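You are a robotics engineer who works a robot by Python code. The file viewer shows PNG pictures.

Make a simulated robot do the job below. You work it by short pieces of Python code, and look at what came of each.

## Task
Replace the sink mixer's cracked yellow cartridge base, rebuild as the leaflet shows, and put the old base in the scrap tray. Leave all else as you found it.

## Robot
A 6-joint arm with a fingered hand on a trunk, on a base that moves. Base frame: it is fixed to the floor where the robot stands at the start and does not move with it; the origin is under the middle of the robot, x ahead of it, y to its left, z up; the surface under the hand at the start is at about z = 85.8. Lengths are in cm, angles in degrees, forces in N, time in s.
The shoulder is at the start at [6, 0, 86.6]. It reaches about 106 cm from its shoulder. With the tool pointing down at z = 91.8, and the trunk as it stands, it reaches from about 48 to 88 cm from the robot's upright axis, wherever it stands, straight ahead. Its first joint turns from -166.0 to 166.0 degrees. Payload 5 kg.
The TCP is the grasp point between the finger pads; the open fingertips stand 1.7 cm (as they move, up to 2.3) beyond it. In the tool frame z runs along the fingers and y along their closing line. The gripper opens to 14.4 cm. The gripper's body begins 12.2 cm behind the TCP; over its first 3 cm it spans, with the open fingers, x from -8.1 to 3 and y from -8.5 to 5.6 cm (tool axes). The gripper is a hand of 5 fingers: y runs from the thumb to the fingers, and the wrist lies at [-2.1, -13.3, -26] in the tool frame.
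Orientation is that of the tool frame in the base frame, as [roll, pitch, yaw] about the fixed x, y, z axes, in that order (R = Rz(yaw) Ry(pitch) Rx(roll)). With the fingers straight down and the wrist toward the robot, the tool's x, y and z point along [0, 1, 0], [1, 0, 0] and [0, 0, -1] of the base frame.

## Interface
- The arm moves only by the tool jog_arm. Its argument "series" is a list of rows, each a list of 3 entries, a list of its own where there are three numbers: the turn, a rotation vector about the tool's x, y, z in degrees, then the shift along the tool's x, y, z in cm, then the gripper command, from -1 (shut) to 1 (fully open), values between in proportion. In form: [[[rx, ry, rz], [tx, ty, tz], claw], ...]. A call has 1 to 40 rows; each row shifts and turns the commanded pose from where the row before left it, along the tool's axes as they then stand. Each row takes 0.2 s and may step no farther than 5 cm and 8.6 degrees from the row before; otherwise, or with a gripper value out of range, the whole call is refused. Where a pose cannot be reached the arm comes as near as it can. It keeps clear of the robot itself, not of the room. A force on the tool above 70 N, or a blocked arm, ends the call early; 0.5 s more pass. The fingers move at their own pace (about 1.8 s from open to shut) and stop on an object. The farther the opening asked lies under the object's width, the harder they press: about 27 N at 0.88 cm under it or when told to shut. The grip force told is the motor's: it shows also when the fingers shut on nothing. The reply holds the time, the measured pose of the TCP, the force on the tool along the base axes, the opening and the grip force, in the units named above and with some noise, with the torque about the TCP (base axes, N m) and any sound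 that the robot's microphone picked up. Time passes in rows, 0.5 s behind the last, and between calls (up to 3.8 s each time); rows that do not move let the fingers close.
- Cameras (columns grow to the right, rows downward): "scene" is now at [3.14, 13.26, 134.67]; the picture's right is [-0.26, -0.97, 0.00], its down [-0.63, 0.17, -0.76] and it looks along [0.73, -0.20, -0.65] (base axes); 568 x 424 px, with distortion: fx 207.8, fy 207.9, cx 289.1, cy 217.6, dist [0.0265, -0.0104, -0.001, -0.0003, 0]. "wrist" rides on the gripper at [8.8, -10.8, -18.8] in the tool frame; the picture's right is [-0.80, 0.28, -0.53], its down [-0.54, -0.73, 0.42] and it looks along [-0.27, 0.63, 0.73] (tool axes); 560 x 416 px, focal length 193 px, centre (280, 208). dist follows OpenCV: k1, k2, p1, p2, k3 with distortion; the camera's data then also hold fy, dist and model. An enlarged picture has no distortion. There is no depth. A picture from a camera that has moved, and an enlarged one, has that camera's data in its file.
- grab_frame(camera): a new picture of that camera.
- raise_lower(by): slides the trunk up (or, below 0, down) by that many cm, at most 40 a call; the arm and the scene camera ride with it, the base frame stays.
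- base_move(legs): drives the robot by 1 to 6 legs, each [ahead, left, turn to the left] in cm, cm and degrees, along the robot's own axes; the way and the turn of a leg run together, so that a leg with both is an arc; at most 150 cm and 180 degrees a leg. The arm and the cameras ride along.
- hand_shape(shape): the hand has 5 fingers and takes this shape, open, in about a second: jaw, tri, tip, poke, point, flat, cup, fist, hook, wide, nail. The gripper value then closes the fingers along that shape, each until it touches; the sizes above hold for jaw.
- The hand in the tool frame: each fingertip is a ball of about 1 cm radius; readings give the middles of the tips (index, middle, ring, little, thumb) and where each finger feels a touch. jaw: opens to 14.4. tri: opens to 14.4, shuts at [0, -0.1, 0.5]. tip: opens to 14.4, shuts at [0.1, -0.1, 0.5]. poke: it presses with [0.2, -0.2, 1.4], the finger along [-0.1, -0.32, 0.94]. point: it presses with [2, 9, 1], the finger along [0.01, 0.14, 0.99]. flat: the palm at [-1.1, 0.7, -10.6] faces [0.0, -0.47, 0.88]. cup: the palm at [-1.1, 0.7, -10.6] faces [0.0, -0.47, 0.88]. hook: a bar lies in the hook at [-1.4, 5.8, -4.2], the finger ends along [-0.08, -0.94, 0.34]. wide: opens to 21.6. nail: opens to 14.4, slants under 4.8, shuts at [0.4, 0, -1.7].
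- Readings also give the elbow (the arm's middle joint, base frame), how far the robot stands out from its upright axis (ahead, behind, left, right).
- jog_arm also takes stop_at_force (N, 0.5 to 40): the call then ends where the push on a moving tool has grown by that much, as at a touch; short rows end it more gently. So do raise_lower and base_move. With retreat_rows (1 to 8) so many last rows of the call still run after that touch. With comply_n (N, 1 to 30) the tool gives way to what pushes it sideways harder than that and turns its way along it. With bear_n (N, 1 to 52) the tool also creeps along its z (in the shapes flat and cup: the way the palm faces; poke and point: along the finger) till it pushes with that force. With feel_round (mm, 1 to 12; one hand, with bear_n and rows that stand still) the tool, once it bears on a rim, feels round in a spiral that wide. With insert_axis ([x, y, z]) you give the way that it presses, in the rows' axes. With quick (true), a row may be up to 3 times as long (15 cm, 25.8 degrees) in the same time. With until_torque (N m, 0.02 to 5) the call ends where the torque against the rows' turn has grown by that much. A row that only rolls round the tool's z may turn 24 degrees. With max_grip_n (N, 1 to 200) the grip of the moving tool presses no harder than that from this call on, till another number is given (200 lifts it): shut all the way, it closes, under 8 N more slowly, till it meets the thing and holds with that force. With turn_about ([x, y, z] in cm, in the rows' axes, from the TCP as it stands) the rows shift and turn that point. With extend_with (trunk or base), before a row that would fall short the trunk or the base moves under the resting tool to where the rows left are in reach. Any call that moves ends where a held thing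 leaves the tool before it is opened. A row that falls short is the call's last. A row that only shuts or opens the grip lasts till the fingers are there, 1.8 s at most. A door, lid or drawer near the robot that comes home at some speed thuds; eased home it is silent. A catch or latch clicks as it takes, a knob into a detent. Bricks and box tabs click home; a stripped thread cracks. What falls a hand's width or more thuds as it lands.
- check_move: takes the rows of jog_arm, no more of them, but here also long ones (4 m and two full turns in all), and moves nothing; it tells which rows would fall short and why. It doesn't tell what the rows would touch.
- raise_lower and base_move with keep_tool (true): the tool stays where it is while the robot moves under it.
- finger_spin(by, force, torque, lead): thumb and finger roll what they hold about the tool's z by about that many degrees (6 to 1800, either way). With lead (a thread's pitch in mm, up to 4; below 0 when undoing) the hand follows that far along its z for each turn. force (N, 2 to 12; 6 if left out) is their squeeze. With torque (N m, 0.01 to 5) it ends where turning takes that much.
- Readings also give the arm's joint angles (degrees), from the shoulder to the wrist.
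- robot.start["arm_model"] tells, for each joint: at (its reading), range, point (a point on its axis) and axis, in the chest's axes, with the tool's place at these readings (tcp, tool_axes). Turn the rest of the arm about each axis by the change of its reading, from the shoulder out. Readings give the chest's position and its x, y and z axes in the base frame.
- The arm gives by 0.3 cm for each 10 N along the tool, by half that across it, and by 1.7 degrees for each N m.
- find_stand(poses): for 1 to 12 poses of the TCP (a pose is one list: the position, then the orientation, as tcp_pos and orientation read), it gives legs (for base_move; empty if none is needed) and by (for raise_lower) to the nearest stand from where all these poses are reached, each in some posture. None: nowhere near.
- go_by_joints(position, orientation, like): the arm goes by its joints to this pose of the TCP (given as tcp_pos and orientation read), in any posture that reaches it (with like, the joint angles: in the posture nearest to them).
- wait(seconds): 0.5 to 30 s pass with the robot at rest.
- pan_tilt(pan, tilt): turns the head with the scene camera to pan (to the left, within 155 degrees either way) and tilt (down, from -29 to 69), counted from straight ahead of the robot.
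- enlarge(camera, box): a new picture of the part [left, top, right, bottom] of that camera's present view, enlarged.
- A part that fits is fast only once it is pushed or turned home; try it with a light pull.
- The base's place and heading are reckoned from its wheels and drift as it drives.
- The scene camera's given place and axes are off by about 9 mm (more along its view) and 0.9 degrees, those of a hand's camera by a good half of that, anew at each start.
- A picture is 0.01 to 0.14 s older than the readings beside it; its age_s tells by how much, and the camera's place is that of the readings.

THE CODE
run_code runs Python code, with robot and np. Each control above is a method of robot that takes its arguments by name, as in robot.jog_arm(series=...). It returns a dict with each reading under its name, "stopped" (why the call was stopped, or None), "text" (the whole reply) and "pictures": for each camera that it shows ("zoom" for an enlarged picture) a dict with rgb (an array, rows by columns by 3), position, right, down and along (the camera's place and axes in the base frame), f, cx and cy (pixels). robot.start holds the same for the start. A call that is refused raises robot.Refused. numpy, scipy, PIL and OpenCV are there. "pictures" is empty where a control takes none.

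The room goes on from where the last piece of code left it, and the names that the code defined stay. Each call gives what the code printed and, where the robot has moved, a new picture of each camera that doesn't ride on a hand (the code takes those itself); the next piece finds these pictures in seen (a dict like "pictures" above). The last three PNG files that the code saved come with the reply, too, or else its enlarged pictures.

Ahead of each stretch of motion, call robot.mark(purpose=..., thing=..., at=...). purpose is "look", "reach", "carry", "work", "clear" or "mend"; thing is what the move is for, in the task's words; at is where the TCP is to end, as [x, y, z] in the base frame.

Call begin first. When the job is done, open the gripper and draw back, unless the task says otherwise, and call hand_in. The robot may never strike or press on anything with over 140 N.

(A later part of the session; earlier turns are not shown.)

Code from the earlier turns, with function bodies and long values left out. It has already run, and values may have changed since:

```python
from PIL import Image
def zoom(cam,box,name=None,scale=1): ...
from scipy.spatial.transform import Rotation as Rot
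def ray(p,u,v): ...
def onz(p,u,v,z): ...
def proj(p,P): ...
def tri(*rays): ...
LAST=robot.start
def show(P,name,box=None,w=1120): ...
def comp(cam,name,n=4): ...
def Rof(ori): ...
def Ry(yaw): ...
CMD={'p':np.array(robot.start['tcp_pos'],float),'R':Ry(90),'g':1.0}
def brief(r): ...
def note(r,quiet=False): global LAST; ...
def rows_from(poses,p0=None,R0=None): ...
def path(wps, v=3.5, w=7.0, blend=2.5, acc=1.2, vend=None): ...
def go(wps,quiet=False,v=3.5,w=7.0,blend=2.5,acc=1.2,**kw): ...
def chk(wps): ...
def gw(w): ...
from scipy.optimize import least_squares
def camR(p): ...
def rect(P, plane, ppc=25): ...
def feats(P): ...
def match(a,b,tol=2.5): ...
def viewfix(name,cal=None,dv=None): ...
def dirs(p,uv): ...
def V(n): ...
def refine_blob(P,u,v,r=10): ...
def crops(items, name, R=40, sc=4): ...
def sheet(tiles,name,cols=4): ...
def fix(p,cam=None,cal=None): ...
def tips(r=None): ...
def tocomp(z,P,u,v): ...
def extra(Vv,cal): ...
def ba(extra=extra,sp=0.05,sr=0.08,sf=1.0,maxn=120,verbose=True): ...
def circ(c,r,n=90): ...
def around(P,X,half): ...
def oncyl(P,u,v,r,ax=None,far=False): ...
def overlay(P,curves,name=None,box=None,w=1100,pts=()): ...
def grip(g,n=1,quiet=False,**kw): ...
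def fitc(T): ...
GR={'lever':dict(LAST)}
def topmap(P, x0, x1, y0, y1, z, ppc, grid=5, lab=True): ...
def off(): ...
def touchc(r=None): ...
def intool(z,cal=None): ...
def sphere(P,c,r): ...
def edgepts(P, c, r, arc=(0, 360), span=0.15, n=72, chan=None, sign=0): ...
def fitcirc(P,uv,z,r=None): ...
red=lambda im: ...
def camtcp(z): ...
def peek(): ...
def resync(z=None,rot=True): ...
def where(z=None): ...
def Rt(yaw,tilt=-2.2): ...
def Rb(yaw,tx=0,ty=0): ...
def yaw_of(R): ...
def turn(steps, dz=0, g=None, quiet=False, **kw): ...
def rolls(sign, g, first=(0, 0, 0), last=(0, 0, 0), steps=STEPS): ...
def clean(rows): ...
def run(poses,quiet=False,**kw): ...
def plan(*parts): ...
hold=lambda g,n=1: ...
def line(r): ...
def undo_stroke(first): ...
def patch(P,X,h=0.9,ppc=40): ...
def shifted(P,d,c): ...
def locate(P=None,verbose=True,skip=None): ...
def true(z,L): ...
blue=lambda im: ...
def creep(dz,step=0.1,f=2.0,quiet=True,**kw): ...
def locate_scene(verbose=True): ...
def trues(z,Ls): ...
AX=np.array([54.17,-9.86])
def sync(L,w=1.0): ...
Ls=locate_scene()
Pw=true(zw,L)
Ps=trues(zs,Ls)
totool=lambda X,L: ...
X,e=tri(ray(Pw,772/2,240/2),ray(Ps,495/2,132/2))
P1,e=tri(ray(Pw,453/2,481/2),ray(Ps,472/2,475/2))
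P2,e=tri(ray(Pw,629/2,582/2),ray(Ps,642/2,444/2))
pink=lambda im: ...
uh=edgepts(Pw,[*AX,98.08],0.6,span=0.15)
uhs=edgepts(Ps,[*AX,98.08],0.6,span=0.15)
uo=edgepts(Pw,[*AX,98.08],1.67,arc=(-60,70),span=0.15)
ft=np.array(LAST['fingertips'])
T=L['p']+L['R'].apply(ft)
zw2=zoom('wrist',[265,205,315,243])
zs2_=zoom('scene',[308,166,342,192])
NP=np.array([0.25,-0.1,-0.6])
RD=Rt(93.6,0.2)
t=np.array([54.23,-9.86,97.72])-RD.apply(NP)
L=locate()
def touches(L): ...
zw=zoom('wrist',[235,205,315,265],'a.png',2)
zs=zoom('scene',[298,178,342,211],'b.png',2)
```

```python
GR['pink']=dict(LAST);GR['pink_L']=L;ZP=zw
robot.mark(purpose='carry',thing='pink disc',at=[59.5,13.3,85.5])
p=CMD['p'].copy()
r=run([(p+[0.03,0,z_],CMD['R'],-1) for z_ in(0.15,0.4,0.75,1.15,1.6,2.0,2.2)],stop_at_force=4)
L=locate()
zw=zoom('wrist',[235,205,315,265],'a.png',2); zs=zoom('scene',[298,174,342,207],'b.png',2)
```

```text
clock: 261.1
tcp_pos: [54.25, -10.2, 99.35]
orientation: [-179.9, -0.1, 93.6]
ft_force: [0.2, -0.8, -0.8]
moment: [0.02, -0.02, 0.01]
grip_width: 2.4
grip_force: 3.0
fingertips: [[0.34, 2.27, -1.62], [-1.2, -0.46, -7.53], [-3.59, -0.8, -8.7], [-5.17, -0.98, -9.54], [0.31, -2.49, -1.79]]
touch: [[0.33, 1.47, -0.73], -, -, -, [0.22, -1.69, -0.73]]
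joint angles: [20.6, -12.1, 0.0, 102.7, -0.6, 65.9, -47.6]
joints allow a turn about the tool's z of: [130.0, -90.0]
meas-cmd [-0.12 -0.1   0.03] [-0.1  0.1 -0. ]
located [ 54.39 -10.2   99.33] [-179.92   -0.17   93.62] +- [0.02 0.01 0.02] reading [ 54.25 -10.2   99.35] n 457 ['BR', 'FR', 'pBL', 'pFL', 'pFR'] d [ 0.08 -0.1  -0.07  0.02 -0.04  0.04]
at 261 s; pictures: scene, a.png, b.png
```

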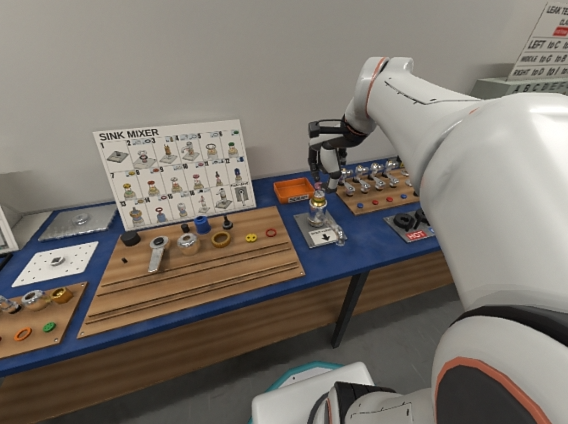

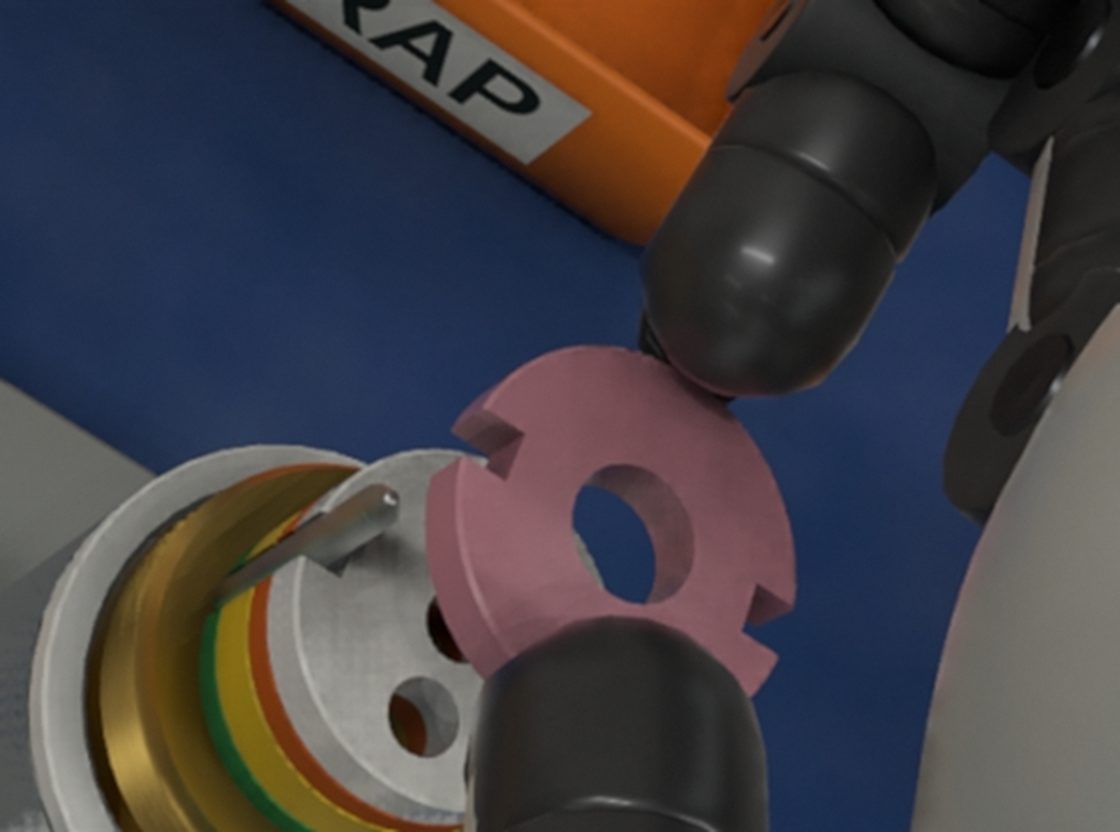

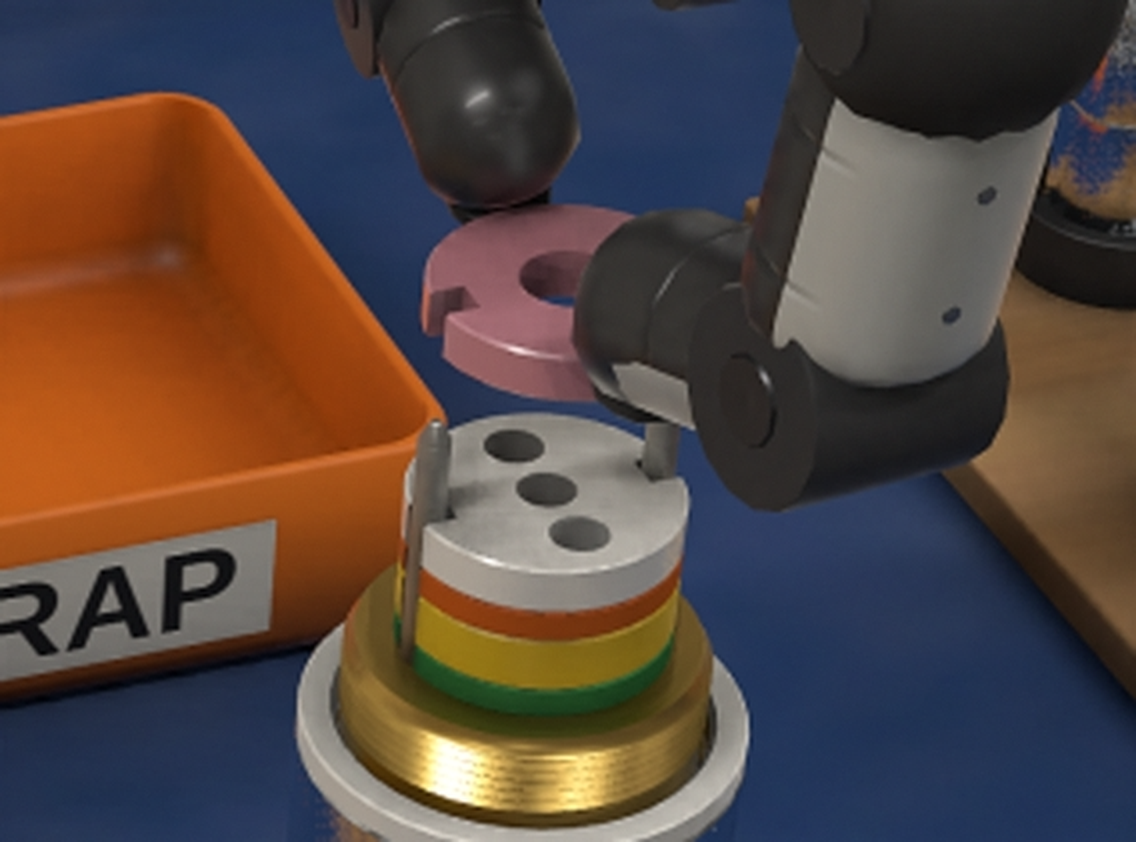

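```python
ZPup=zw;GR['pink_up_L']=L
def setdown(xy,z,via_z=None):
    p=CMD['p'].copy()
    r=go([((p[0]+1.0,-3,p[2]+0.3),None,None),((*xy,z+6),None,None),((*xy,z+0.45),None,None)],blend=4,quiet=True,v=3.0,acc=0.8);line(r)
    if r['stopped']: return r
    return creep(-0.7,0.08,1.8)
r=setdown((59.4,13.0),85.5)
L=locate();print(CMD['p'],LAST.get('touch'))
zw=zoom('wrist',[235,205,315,265],'a.png',2)
```

```text
264.7 [59.39, 13.11, 86.18] [-179.9, -0.1, 93.6] F [0.0, 0.6, 0.4] mean None M [-0.04, 0.01, 0.01] w 2.35 2.6 None None
STOPPED: stopped in row 8: the force on the tool changed by as much as was asked; the commanded pose now lies on the row's line, as far along as the tool got
266.7 [59.33, 13.27, 85.61] [-179.9, -0.1, 93.6] F [-0.4, 0.5, 0.0] mean None M [0.0, 0.03, 0.05] w 2.4 2.9 None stopped in row 8: the force on the tool changed by as much as was asked; the commanded pose now lies on the row's line, as far along as the tool got
located [59.42 13.17 85.49] [-179.75   -0.13   93.56] +- [0.03 0.02 0.03] reading [59.33 13.27 85.61] n 639 [] d [ 0.02  0.02 -0.18 -0.1   0.08 -0.03]
[59.4  13.   85.38] [[0.36, 1.47, -0.69], None, None, None, [0.13, -1.68, -0.72]]
at 267 s; pictures: scene, a.png
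```

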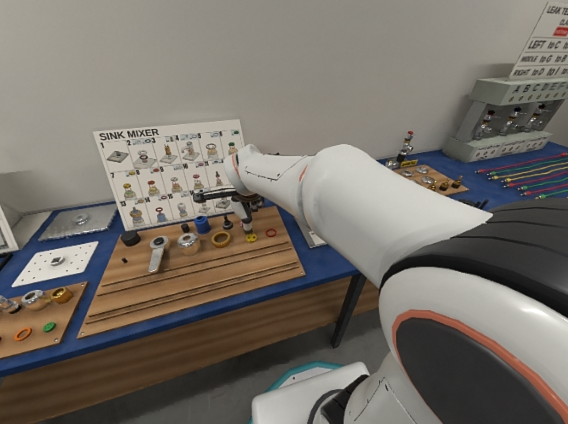

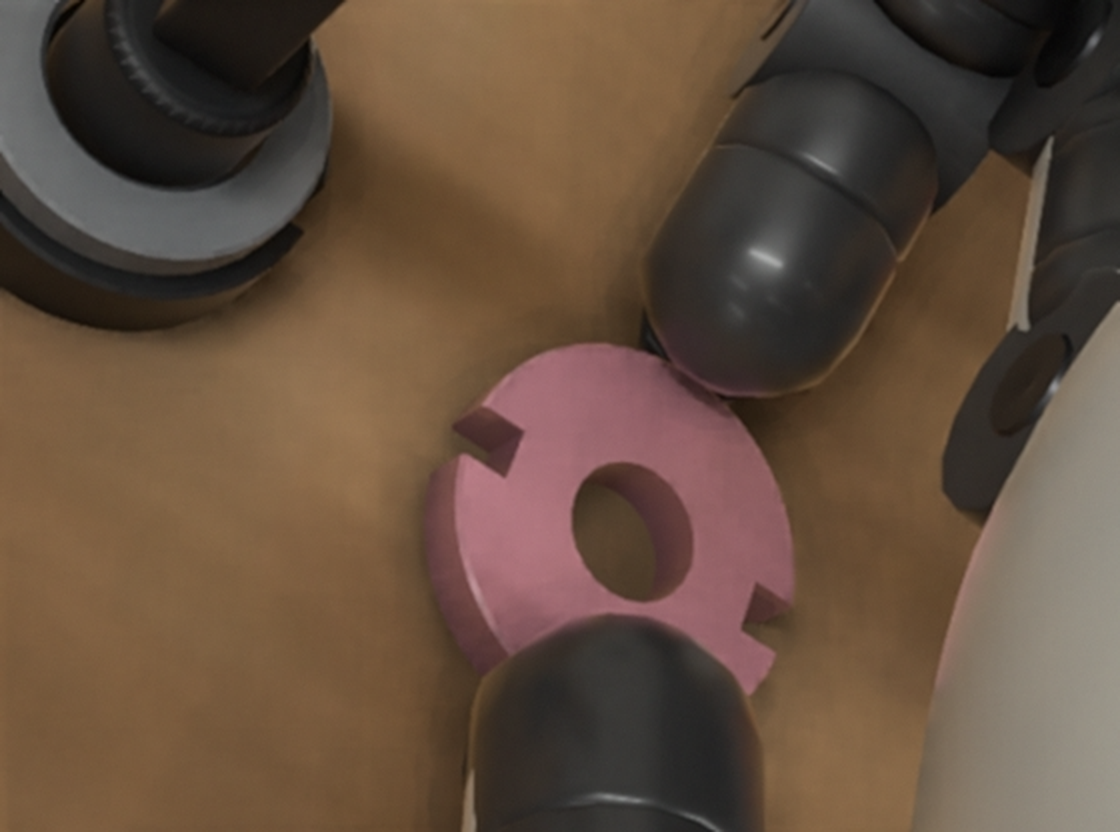

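```python
GR['pink_down_L']=L;ZPd=zw
def release(thing,w=3.4):
    robot.mark(purpose='clear',thing=thing,at=(CMD['p']+[0,0,4]).tolist())
    return grip(gw(w),1,quiet=True)
def to_stack(thing,top,depth=0.31,w=3.4):
    t=np.array([54.34,-10.1,top-depth-0.6])
    robot.mark(purpose='reach',thing=thing,at=t.tolist())
    p=CMD['p'].copy()
    ps=plan(lambda:path([(p+[0,0,5],RD,gw(w)),((55.3,-3,100.3),RD,gw(w)),((t[0],t[1],100.0),RD,gw(w)),(t,RD,gw(w))],blend=2.5,v=3.2,acc=0.8))
    r=run(ps,quiet=True);line(r)
    L=locate();print('want',t);return L
release('pink disc');CMD['p'][2]=85.45
L=to_stack('white disc',97.43)
zw=zoom('wrist',[235,205,315,265],'a.png',2)
```

```text
271.9 [54.04, -10.03, 96.67] [-179.9, -0.1, 93.7] F [0.3, -0.7, -0.2] mean None M [-0.02, 0.02, 0.03] w 3.38 0.1 None None
located [ 54.18 -10.06  96.59] [-179.81   -0.13   93.61] +- [0.01 0.01 0.02] reading [ 54.04 -10.03  96.67] n 394 ['BR', 'FR', 'pBL', 'pFL', 'pFR'] d [ 0.01 -0.03 -0.09  0.03  0.04 -0.03]
want [ 54.34 -10.1   96.52]
at 272 s; pictures: scene, a.png
```

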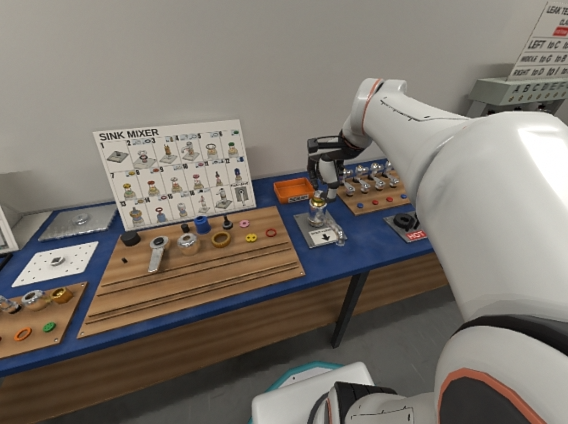

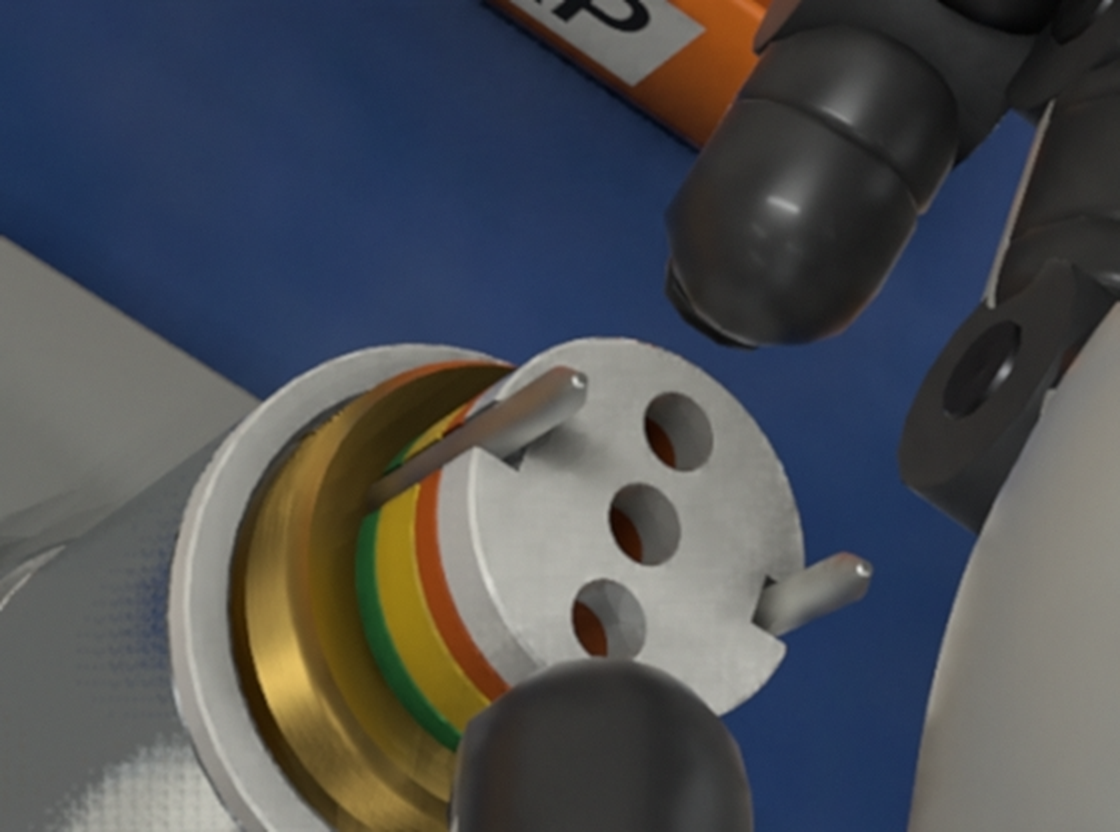

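```python
def pinch_and_lift(name,corr,up,gn=5):
    p=CMD['p']+corr
    r=run([(p,CMD['R'],CMD['g'])]+[(p,CMD['R'],-1)]*2,quiet=True,max_grip_n=gn);line(r);print(r['fingertips'],r.get('touch'))
    L=locate();print(touches(L));GR[name+'_L']=L;GR[name+'_z']=zoom('wrist',[235,205,315,265]);return L
def lift_off(up):
    p=CMD['p'].copy();zs_=[0.15,0.4]
    while zs_[-1]<up-0.7: zs_.append(zs_[-1]+0.45)
    zs_+=[up-0.2,up]
    r=run([(p+[-0.05,0.07,z_],CMD['R'],-1) for z_ in zs_],quiet=True,stop_at_force=4);line(r);print(r.get('touch'))
    return r
L=pinch_and_lift('white',np.array([0.06,-0.01,-0.1]),2.8)
T=touches(L)
if len(T)==2 and T[:,2].min()>96.95:
    robot.mark(purpose='carry',thing='white disc',at=[59.4,8.7,85.5])
    r=lift_off(2.8)
zw=zoom('wrist',[235,205,315,265],'a.png',2); zs=zoom('scene',[298,174,342,207],'b.png',2)
```

```text
273.4 [54.27, -10.15, 96.63] [-179.9, -0.1, 93.6] F [2.3, 0.0, 1.5] mean [2.0, -0.02, 1.35] M [0.0, 0.02, -0.06] w 2.39 5.5 None None
[[0.37, 2.14, -1.64], [-1.18, -0.63, -7.65], [-3.49, -0.91, -8.65], [-5.05, -1.1, -9.5], [0.31, -2.5, -1.86]] [[0.25, 1.44, -0.74], None, None, None, [0.17, -1.68, -0.74]]
located [ 54.33 -10.15  96.53] [-179.86   -0.16   93.58] +- [0.01 0.01 0.02] reading [ 54.27 -10.15  96.63] n 356 ['BR', 'FR', 'pBL', 'pFL', 'pFR'] d [-0.02 -0.19 -0.07 -0.02  0.08 -0.09]
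[[ 55.75  -9.81  97.27]
 [ 52.65 -10.09  97.27]]
STOPPED: stopped in row 8: the held thing left the tool; the commanded pose is now the measured one
275.6 [54.28, -9.97, 99.28] [-180.0, 0.0, 93.8] F [0.5, 0.9, -0.8] mean None M [-0.02, 0.01, 0.02] w 1.21 0.1 None stopped in row 8: the held thing left the tool; the commanded pose is now the measured one
None
at 276 s; pictures: scene, a.png, b.png
```

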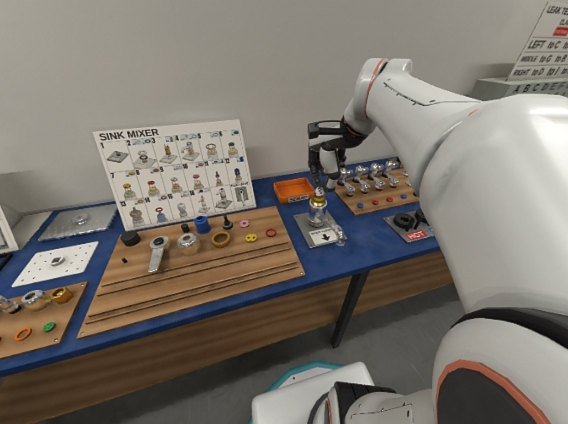

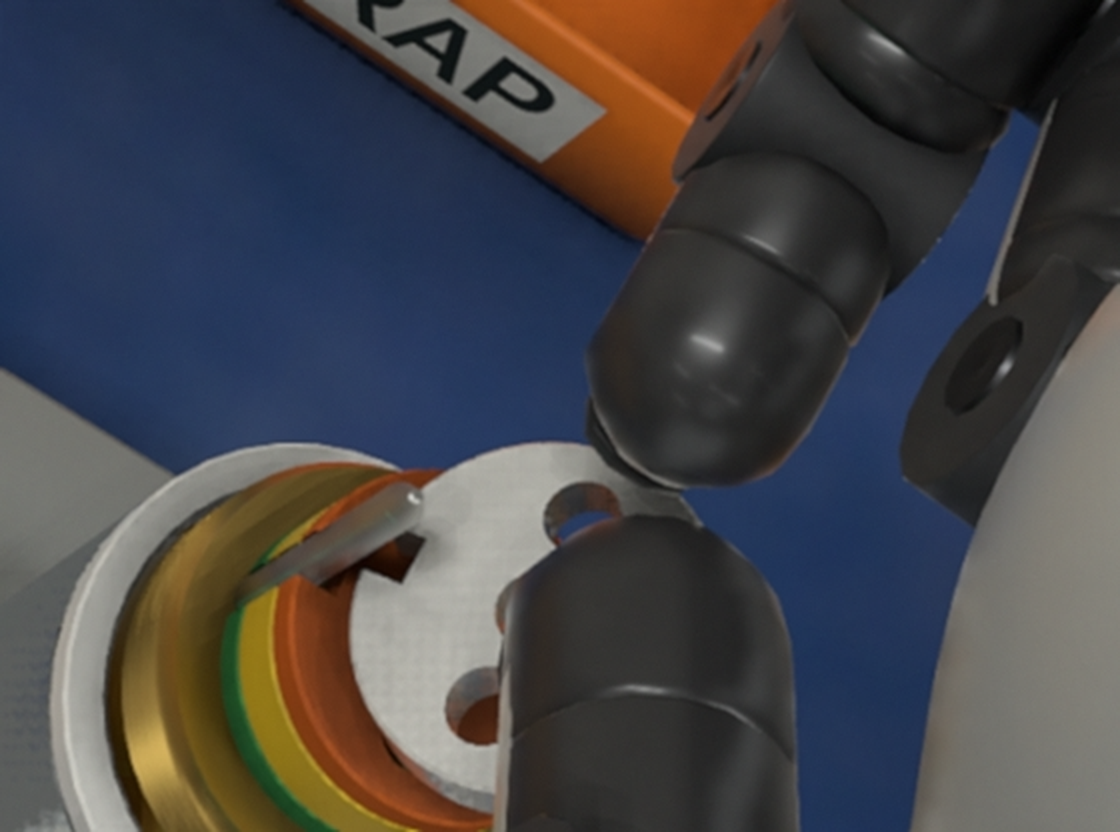

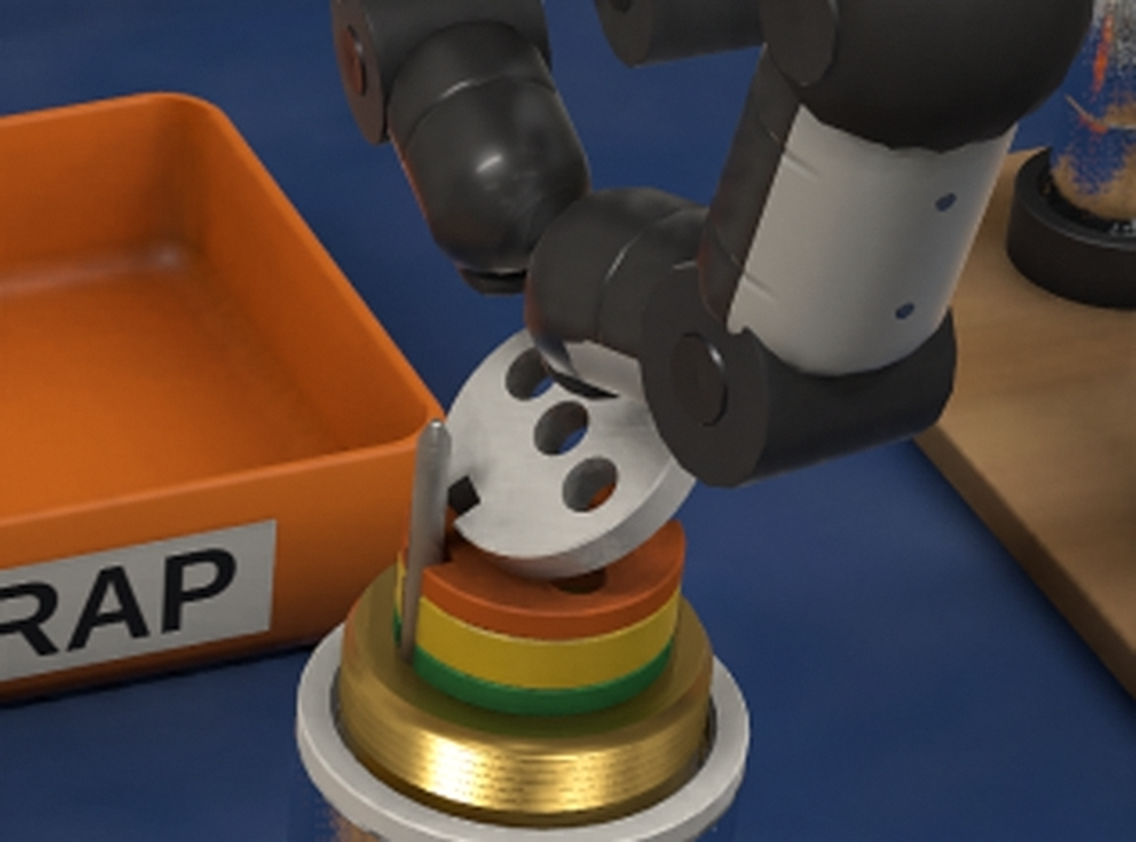

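```python
CMD['p']=np.array(LAST['tcp_pos']);CMD['R']=Rof(LAST['orientation'])
robot.mark(purpose='mend',thing='white disc',at=CMD['p'].tolist())
r=grip(gw(4.6),2,quiet=True);line(r)
L=locate();Ls=locate_scene()
zw=zoom('wrist',[235,220,305,272],'a.png',2); zs=zoom('scene',[304,180,336,204],'b.png',2)
```

```text
277.2 [54.27, -9.97, 99.27] [-179.9, -0.3, 93.6] F [0.2, -0.2, 0.0] mean [0.07, -0.03, 0.18] M [0.0, 0.01, 0.02] w 4.37 0.0 None None
located [ 54.34 -10.06  99.17] [-179.9    -0.15   93.61] +- [0.02 0.01 0.02] reading [54.27 -9.97 99.27] n 502 ['BR', 'FR', 'pBL', 'pFL', 'pFR'] d [ 0.06 -0.18 -0.04 -0.13  0.02  0.11]
scene located [ 0.02 -0.    0.02 -0.03  0.    0.  ] 1111 ['BR', 'FR', 'pBL', 'rF', 'FL']
at 277 s; pictures: scene, a.png, b.png
```

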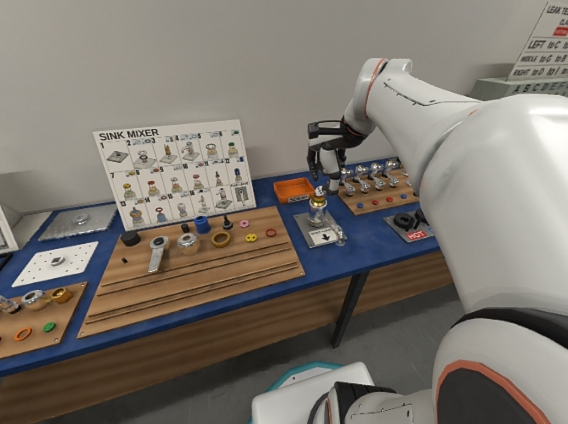

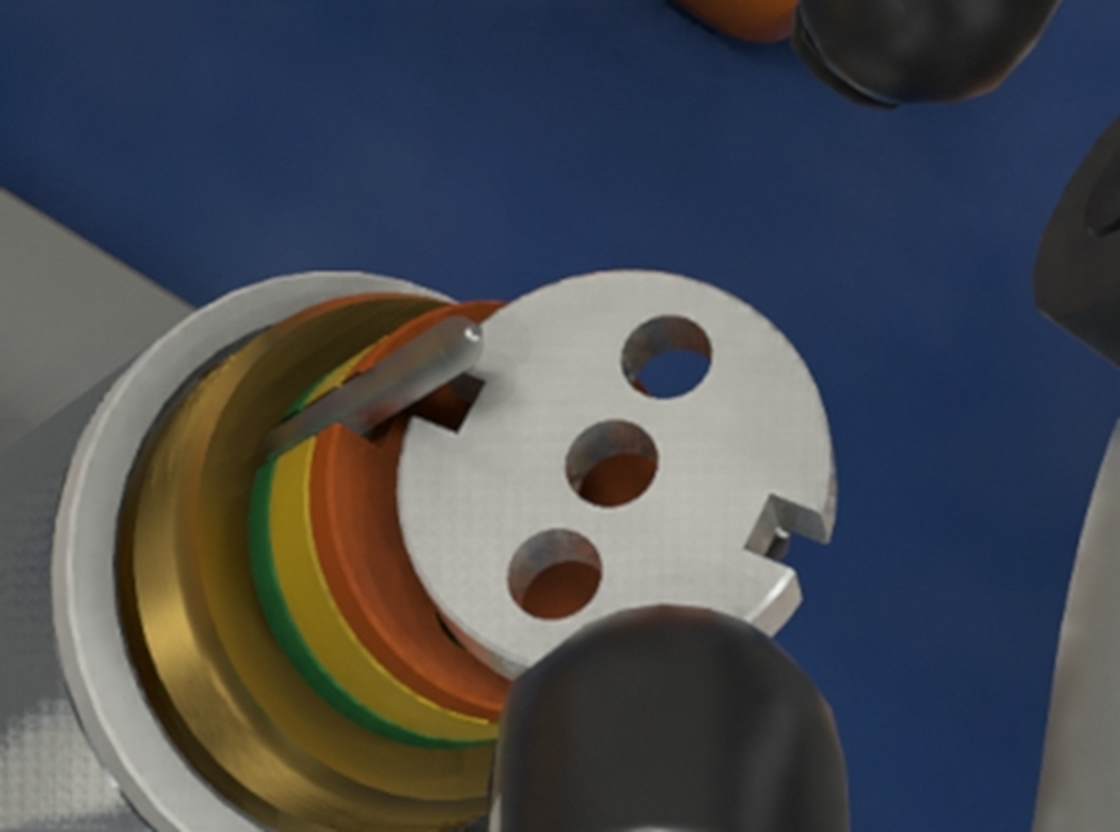

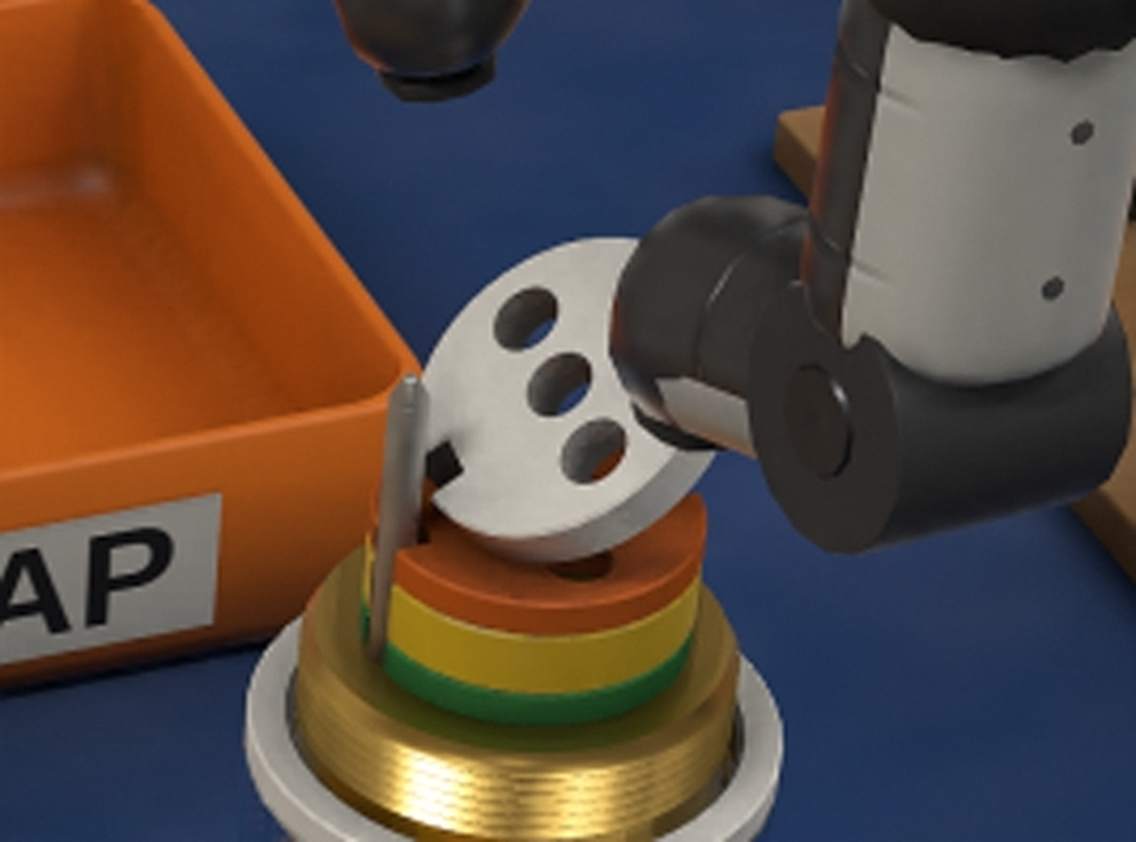

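```python
Pw=true(zw,L);Ps=trues(zs,Ls)
H=[tri(ray(Pw,a[0]/2,a[1]/2),ray(Ps,b[0]/2,b[1]/2)) for a,b in [((667,356),(526,318)),((612,463),(560,383)),((555,573),(594,450)),((458,432),(464,471)),((485,380),(452,440)),((412,416),(434,495))]]
for h in H: print(h)
def discmodel(kind):
    a=np.linspace(0,2*np.pi,120);rim=np.c_[1.65*np.cos(a),1.65*np.sin(a),0*a];rim=rim[abs(rim[:,0])>0.24]
    out=[rim];b=np.linspace(0,2*np.pi,24)
    holes={'white':[(-0.95,0.34),(0,0.34),(0.95,0.34)],'orange':[(-0.95,0.34),(0,0.34),(0.95,0.34)],'yellow':[(-0.81,0.37),(0.81,0.37)],'pink':[(0,0.59)]}[kind]
    out.append(np.vstack([np.c_[x+r_*np.cos(b),r_*np.sin(b),0*b] for x,r_ in holes]))
    s=np.linspace(0,1,6)[:,None];n=[]
    for sg in(1,-1):
        c=np.array([[-.235,1.63*sg,0],[-.235,1.22*sg,0],[.235,1.22*sg,0],[.235,1.63*sg,0]])
        n+=[c[i]*(1-s)+c[i+1]*s for i in range(3)]
    out.append(np.vstack(n));return out
obs=[(Pw,[0.95,0,0],(667,356)),(Pw,[0,0,0],(612,463)),(Pw,[-0.95,0,0],(555,573)),(Pw,[-.235,1.22,0],(458,432)),(Pw,[.235,1.22,0],(485,380)),(Pw,[.235,-1.22,0],(772,493)),(Pw,[-.235,-1.22,0],(744,549)),
(Ps,[0.95,0,0],(526,318)),(Ps,[0,0,0],(560,383)),(Ps,[-0.95,0,0],(594,450)),(Ps,[-.235,1.22,0],(464,471)),(Ps,[.235,1.22,0],(452,440))]
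f=lambda x:np.concatenate([proj(P_,x[:3]+Rot.from_rotvec(x[3:6]).apply(np.array(m)*[x[6] if m[1]==0 else 1,1,1]))[0]-np.array(u)/2 for P_,m,u in obs])
s=least_squares(f,[54.2,-10,98.4,-0.6,0,0,1]);print(s.x,s.fun.round(1))
RW=Rot.from_rotvec(s.x[3:6]);CW=s.x[:3]+RW.apply([0,0,-0.3]);print('mid',CW,RW.as_matrix())
cs=[s.x[:3]+RW.apply(c) for c in discmodel('white')]
Image.fromarray(np.hstack([overlay(Pw,cs,w=800)[:590],overlay(Ps,cs,w=800)[:590]])).save('a.png')
```

```text
(array([55.01, -9.91, 98.56]), [0.0031631079152956224, 0.0031631079152887446])
(array([54.06, -9.91, 98.4 ]), [0.0013751615489443671, 0.001375161548946065])
(array([53.13, -9.91, 98.22]), [0.00024337871876399815, 0.00024337871875813332])
(array([53.98, -8.96, 97.6 ]), [0.0020828087005088577, 0.00208280870051202])
(array([54.44, -8.98, 97.65]), [0.021128424589562635, 0.021128424589580575])
(array([54.  , -8.66, 97.36]), [0.01249434472240868, 0.012494344722409243])
[54.07 -9.92 98.38 -0.67 -0.17 -0.06  1.01] [ 0.1  0.1  0.1 -0.2 -0.   0.2 -0.2  0.4  0.6  0.5 -0.6  0.   0.1 -0.5  0.5  0.1  0.1  0.3  0.1  0.1  0.4  0.1 -1.6 -0.7]
mid [ 54.11 -10.1   98.15] [[ 0.99  0.11 -0.13]
 [-0.    0.79  0.62]
 [ 0.17 -0.61  0.77]]
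at 277 s; pictures: a.png
```

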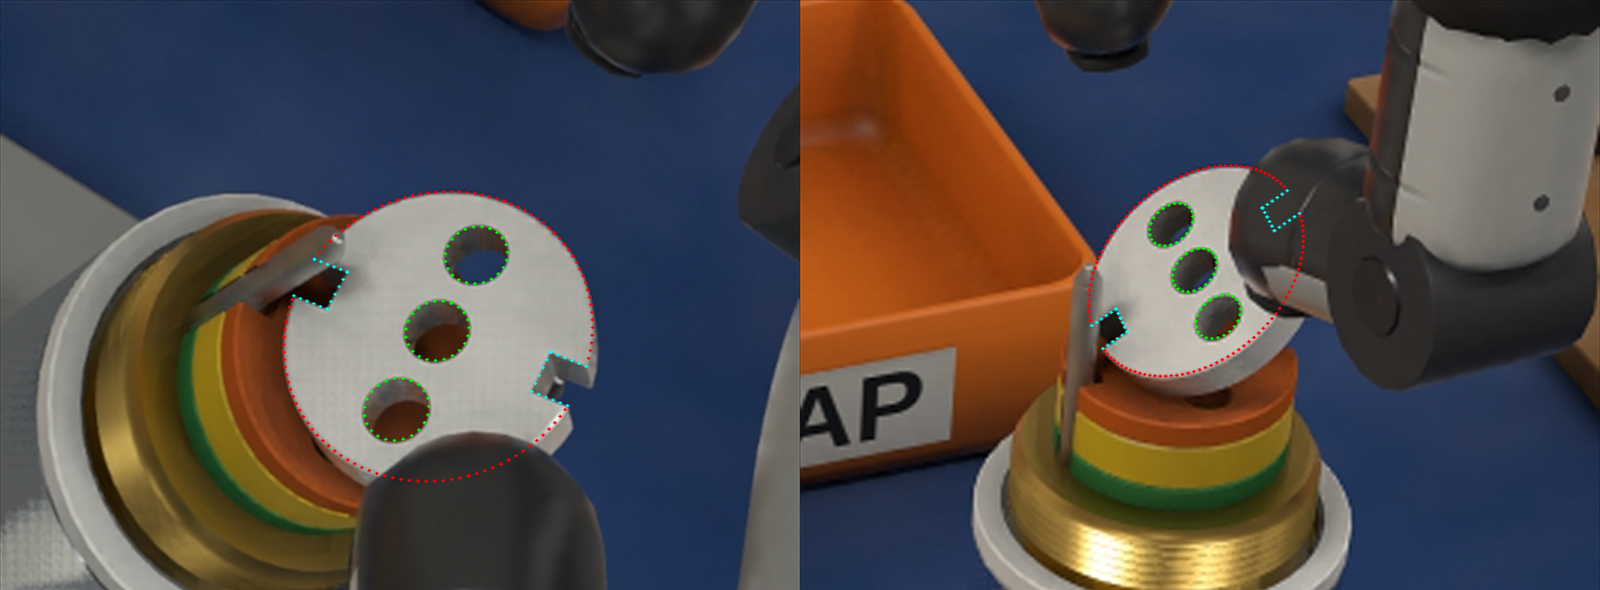

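```python
CMD['p']=L['p'].copy();CMD['R']=L['R']
RWp=Rb(101.8,0,-12)
t=CW-RWp.apply([0.32,-0.08,-1.72]);print(t)
robot.mark(purpose='mend',thing='white disc',at=t.tolist())
r=go([(t+[0,0,1.8],RWp,gw(4.5)),(t,RWp,gw(4.4))],v=0.8,w=4,acc=0.4,blend=0.6,quiet=True,stop_at_force=2.5);line(r)
L=locate();ft=np.array(LAST['fingertips']);T=L['p']+L['R'].apply(ft[[0,4]]);print(ft[[0,4]],T,T.mean(0)-CW)
zw=zoom('wrist',[235,190,315,250],'a.png',2); zs=zoom('scene',[298,176,342,209],'b.png',2)
```

```text
[ 54.33 -10.74  96.54]
279.3 [54.26, -10.71, 96.67] [-179.9, 11.7, 102.0] F [0.2, 0.7, 0.8] mean None M [-0.01, -0.03, 0.02] w 4.39 0.1 None None
located [ 54.33 -10.72  96.54] [-179.82   11.71  101.98] +- [0.01 0.02 0.03] reading [ 54.26 -10.71  96.67] n 255 ['BR', 'pBL', 'pFL', 'pFR'] d [ 0.02  0.04 -0.03 -0.03  0.04  0.1 ]
[[ 0.16  3.25 -1.62]
 [ 0.15 -3.37 -1.8 ]] [[ 57.42  -9.57  98.09]
 [ 50.93 -10.91  98.29]] [ 0.06 -0.14  0.04]
at 279 s; pictures: scene, a.png, b.png
```

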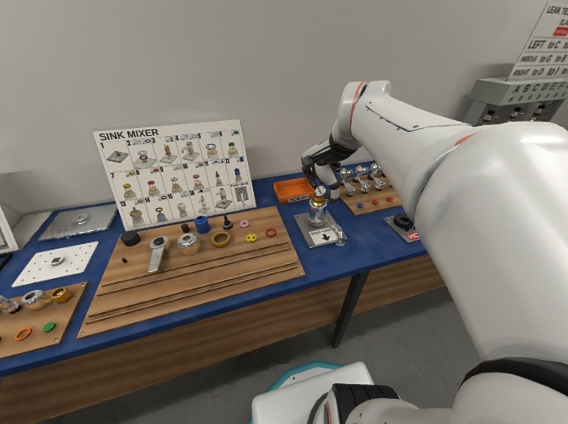

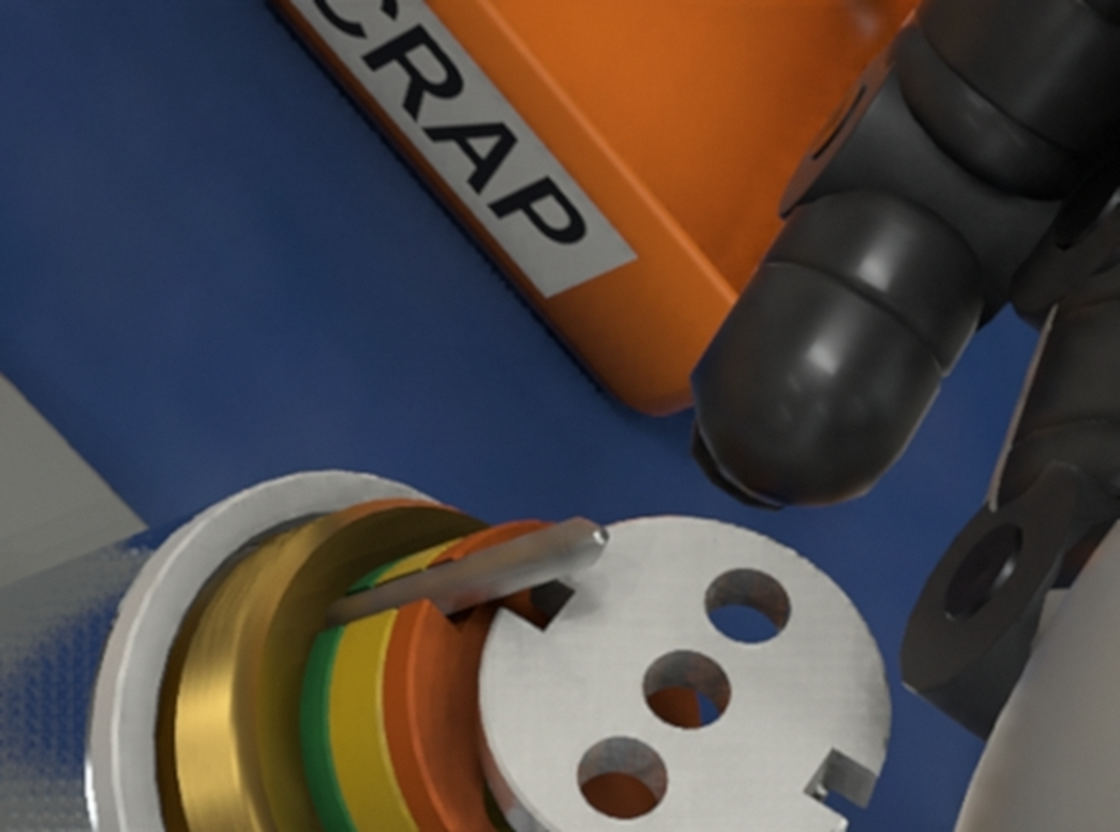

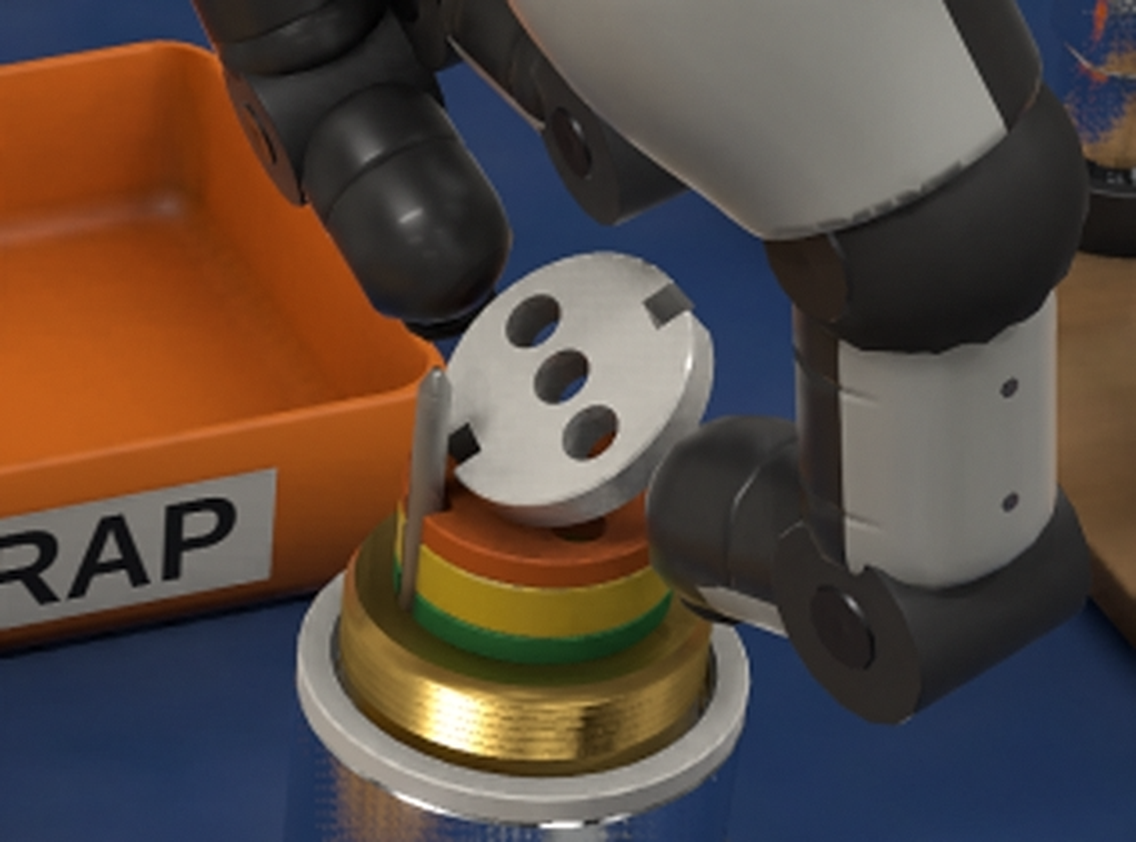

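```python
r=grip(-1,2,max_grip_n=6)
L=locate();T=touches(L);print(T,RW.inv().apply(T-CW))
zw=zoom('wrist',[240,200,320,260],'a.png',2); zs=zoom('scene',[298,176,342,209],'b.png',2)
```

```text
clock: 281.0
tcp_pos: [54.26, -10.7, 96.68]
orientation: [-180.0, 11.8, 102.1]
ft_force: [0.2, -0.1, -0.5]
mean force: [0.03, -0.02, -0.04]
moment: [0.01, 0.01, 0.01]
grip_width: 2.79
grip_force: 6.3
fingertips: [[0.29, 2.4, -1.57], [-1.29, -0.65, -7.67], [-3.45, -0.86, -8.75], [-5.14, -0.91, -9.6], [0.32, -2.61, -1.75]]
touch: [[0.34, 1.59, -1.63], -, -, -, [0.37, -1.72, -1.77]]
joint angles: [16.6, -14.7, 0.0, 109.0, -4.0, 56.6, -52.1]
joints allow a turn about the tool's z of: [160.0, -90.0]
meas-cmd [-0.07  0.04  0.14] [-0.06  0.2  -0.29]
located [ 54.33 -10.71  96.57] [-179.84   11.75  101.95] +- [0.01 0.02 0.03] reading [ 54.26 -10.7   96.68] n 263 ['BR', 'pBL', 'pFL', 'pFR'] d [ 0.01  0.05 -0.01 -0.06  0.04  0.09]
[[ 55.76  -9.73  98.09]
 [ 52.51 -10.36  98.23]] [[ 1.61  0.51 -0.04]
 [-1.57 -0.42  0.12]]
at 281 s; pictures: scene, a.png, b.png
```

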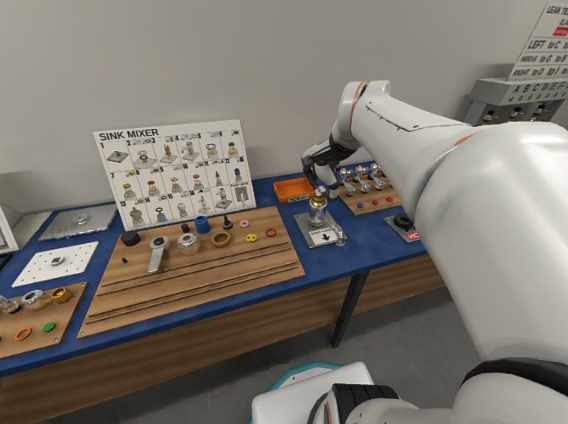

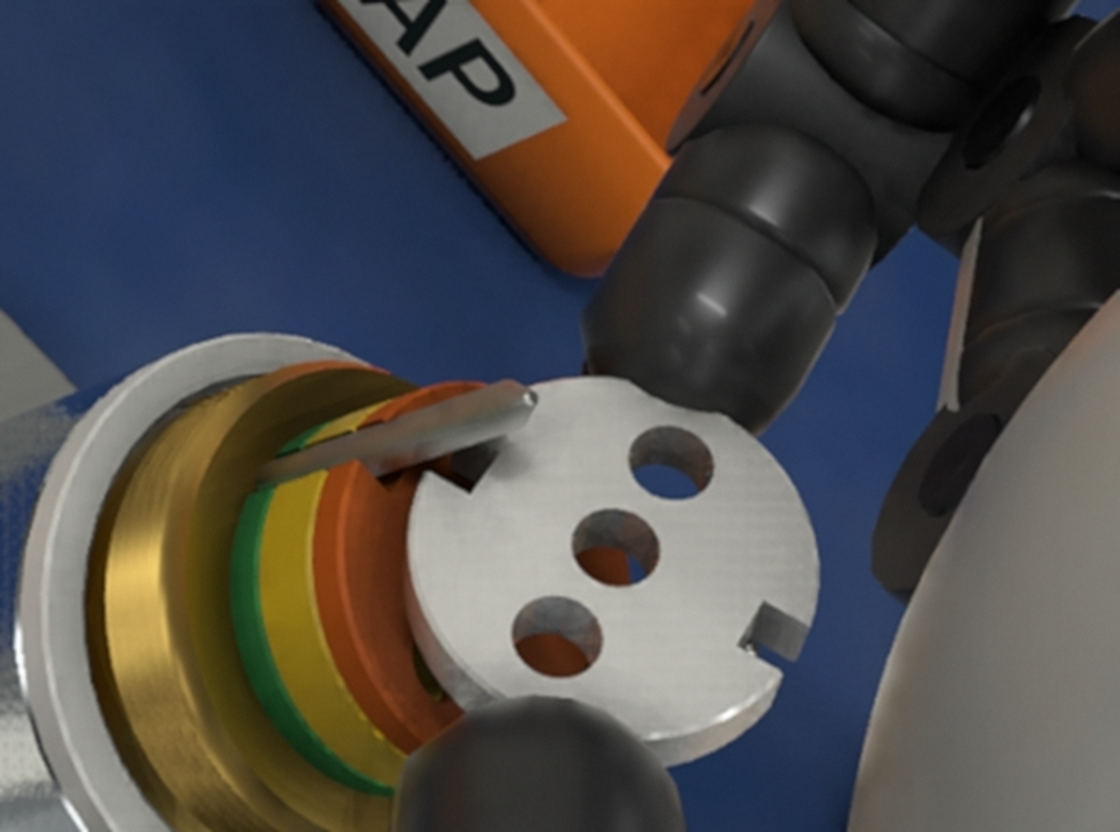

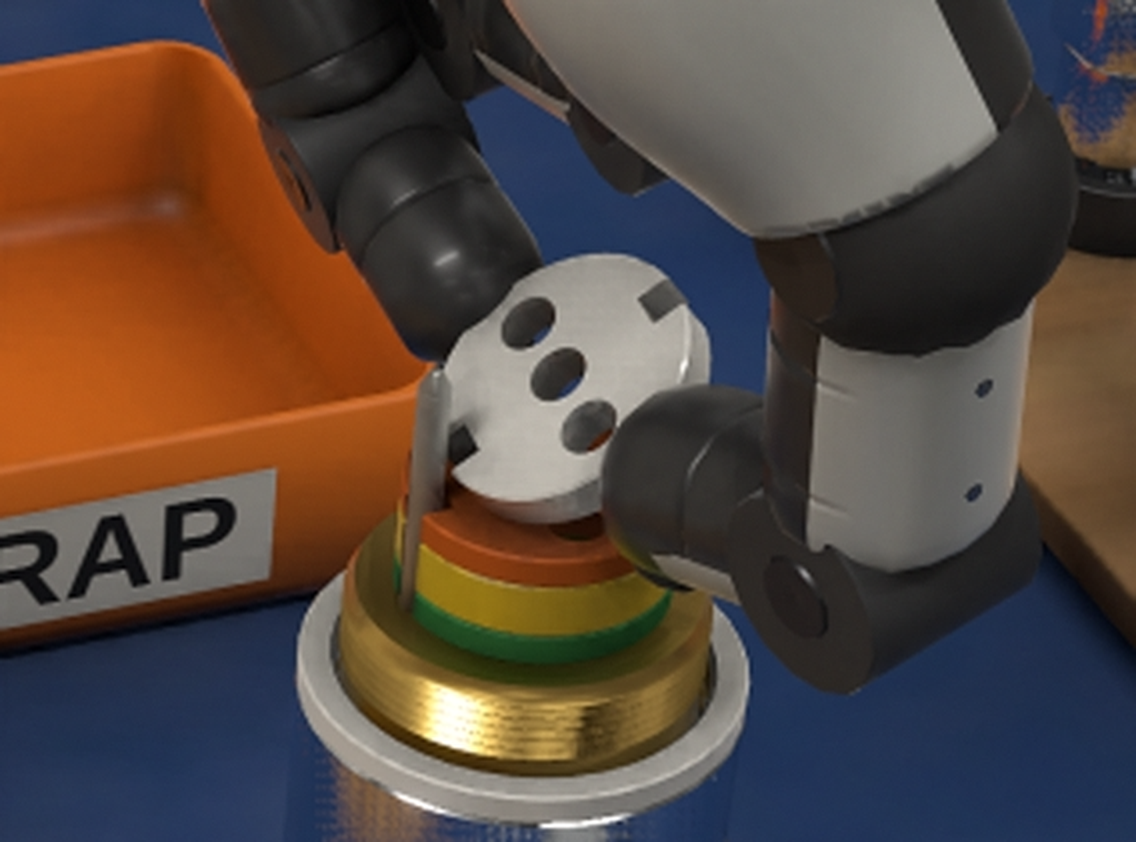

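```python
robot.mark(purpose='carry',thing='white disc',at=[59.4,8.5,85.2])
p=CMD['p'].copy()
r=run([(p+[0,-0.1*min(1,max(0,z_-0.4)),z_],CMD['R'],-1) for z_ in(0.15,0.45,0.9,1.5,2.1,2.7,3.1)],quiet=True,stop_at_force=4);line(r);print(r.get('touch'))
zw=zoom('wrist',[240,200,320,260],'a.png',2); zs=zoom('scene',[298,172,342,205],'b.png',2)
```

```text
282.9 [54.29, -10.86, 99.66] [-180.0, 11.8, 102.1] F [0.3, -0.2, 0.8] mean None M [0.0, 0.0, 0.01] w 2.77 6.0 None None
[[0.42, 1.62, -1.63], None, None, None, [0.4, -1.72, -1.67]]
at 283 s; pictures: scene, a.png, b.png
```

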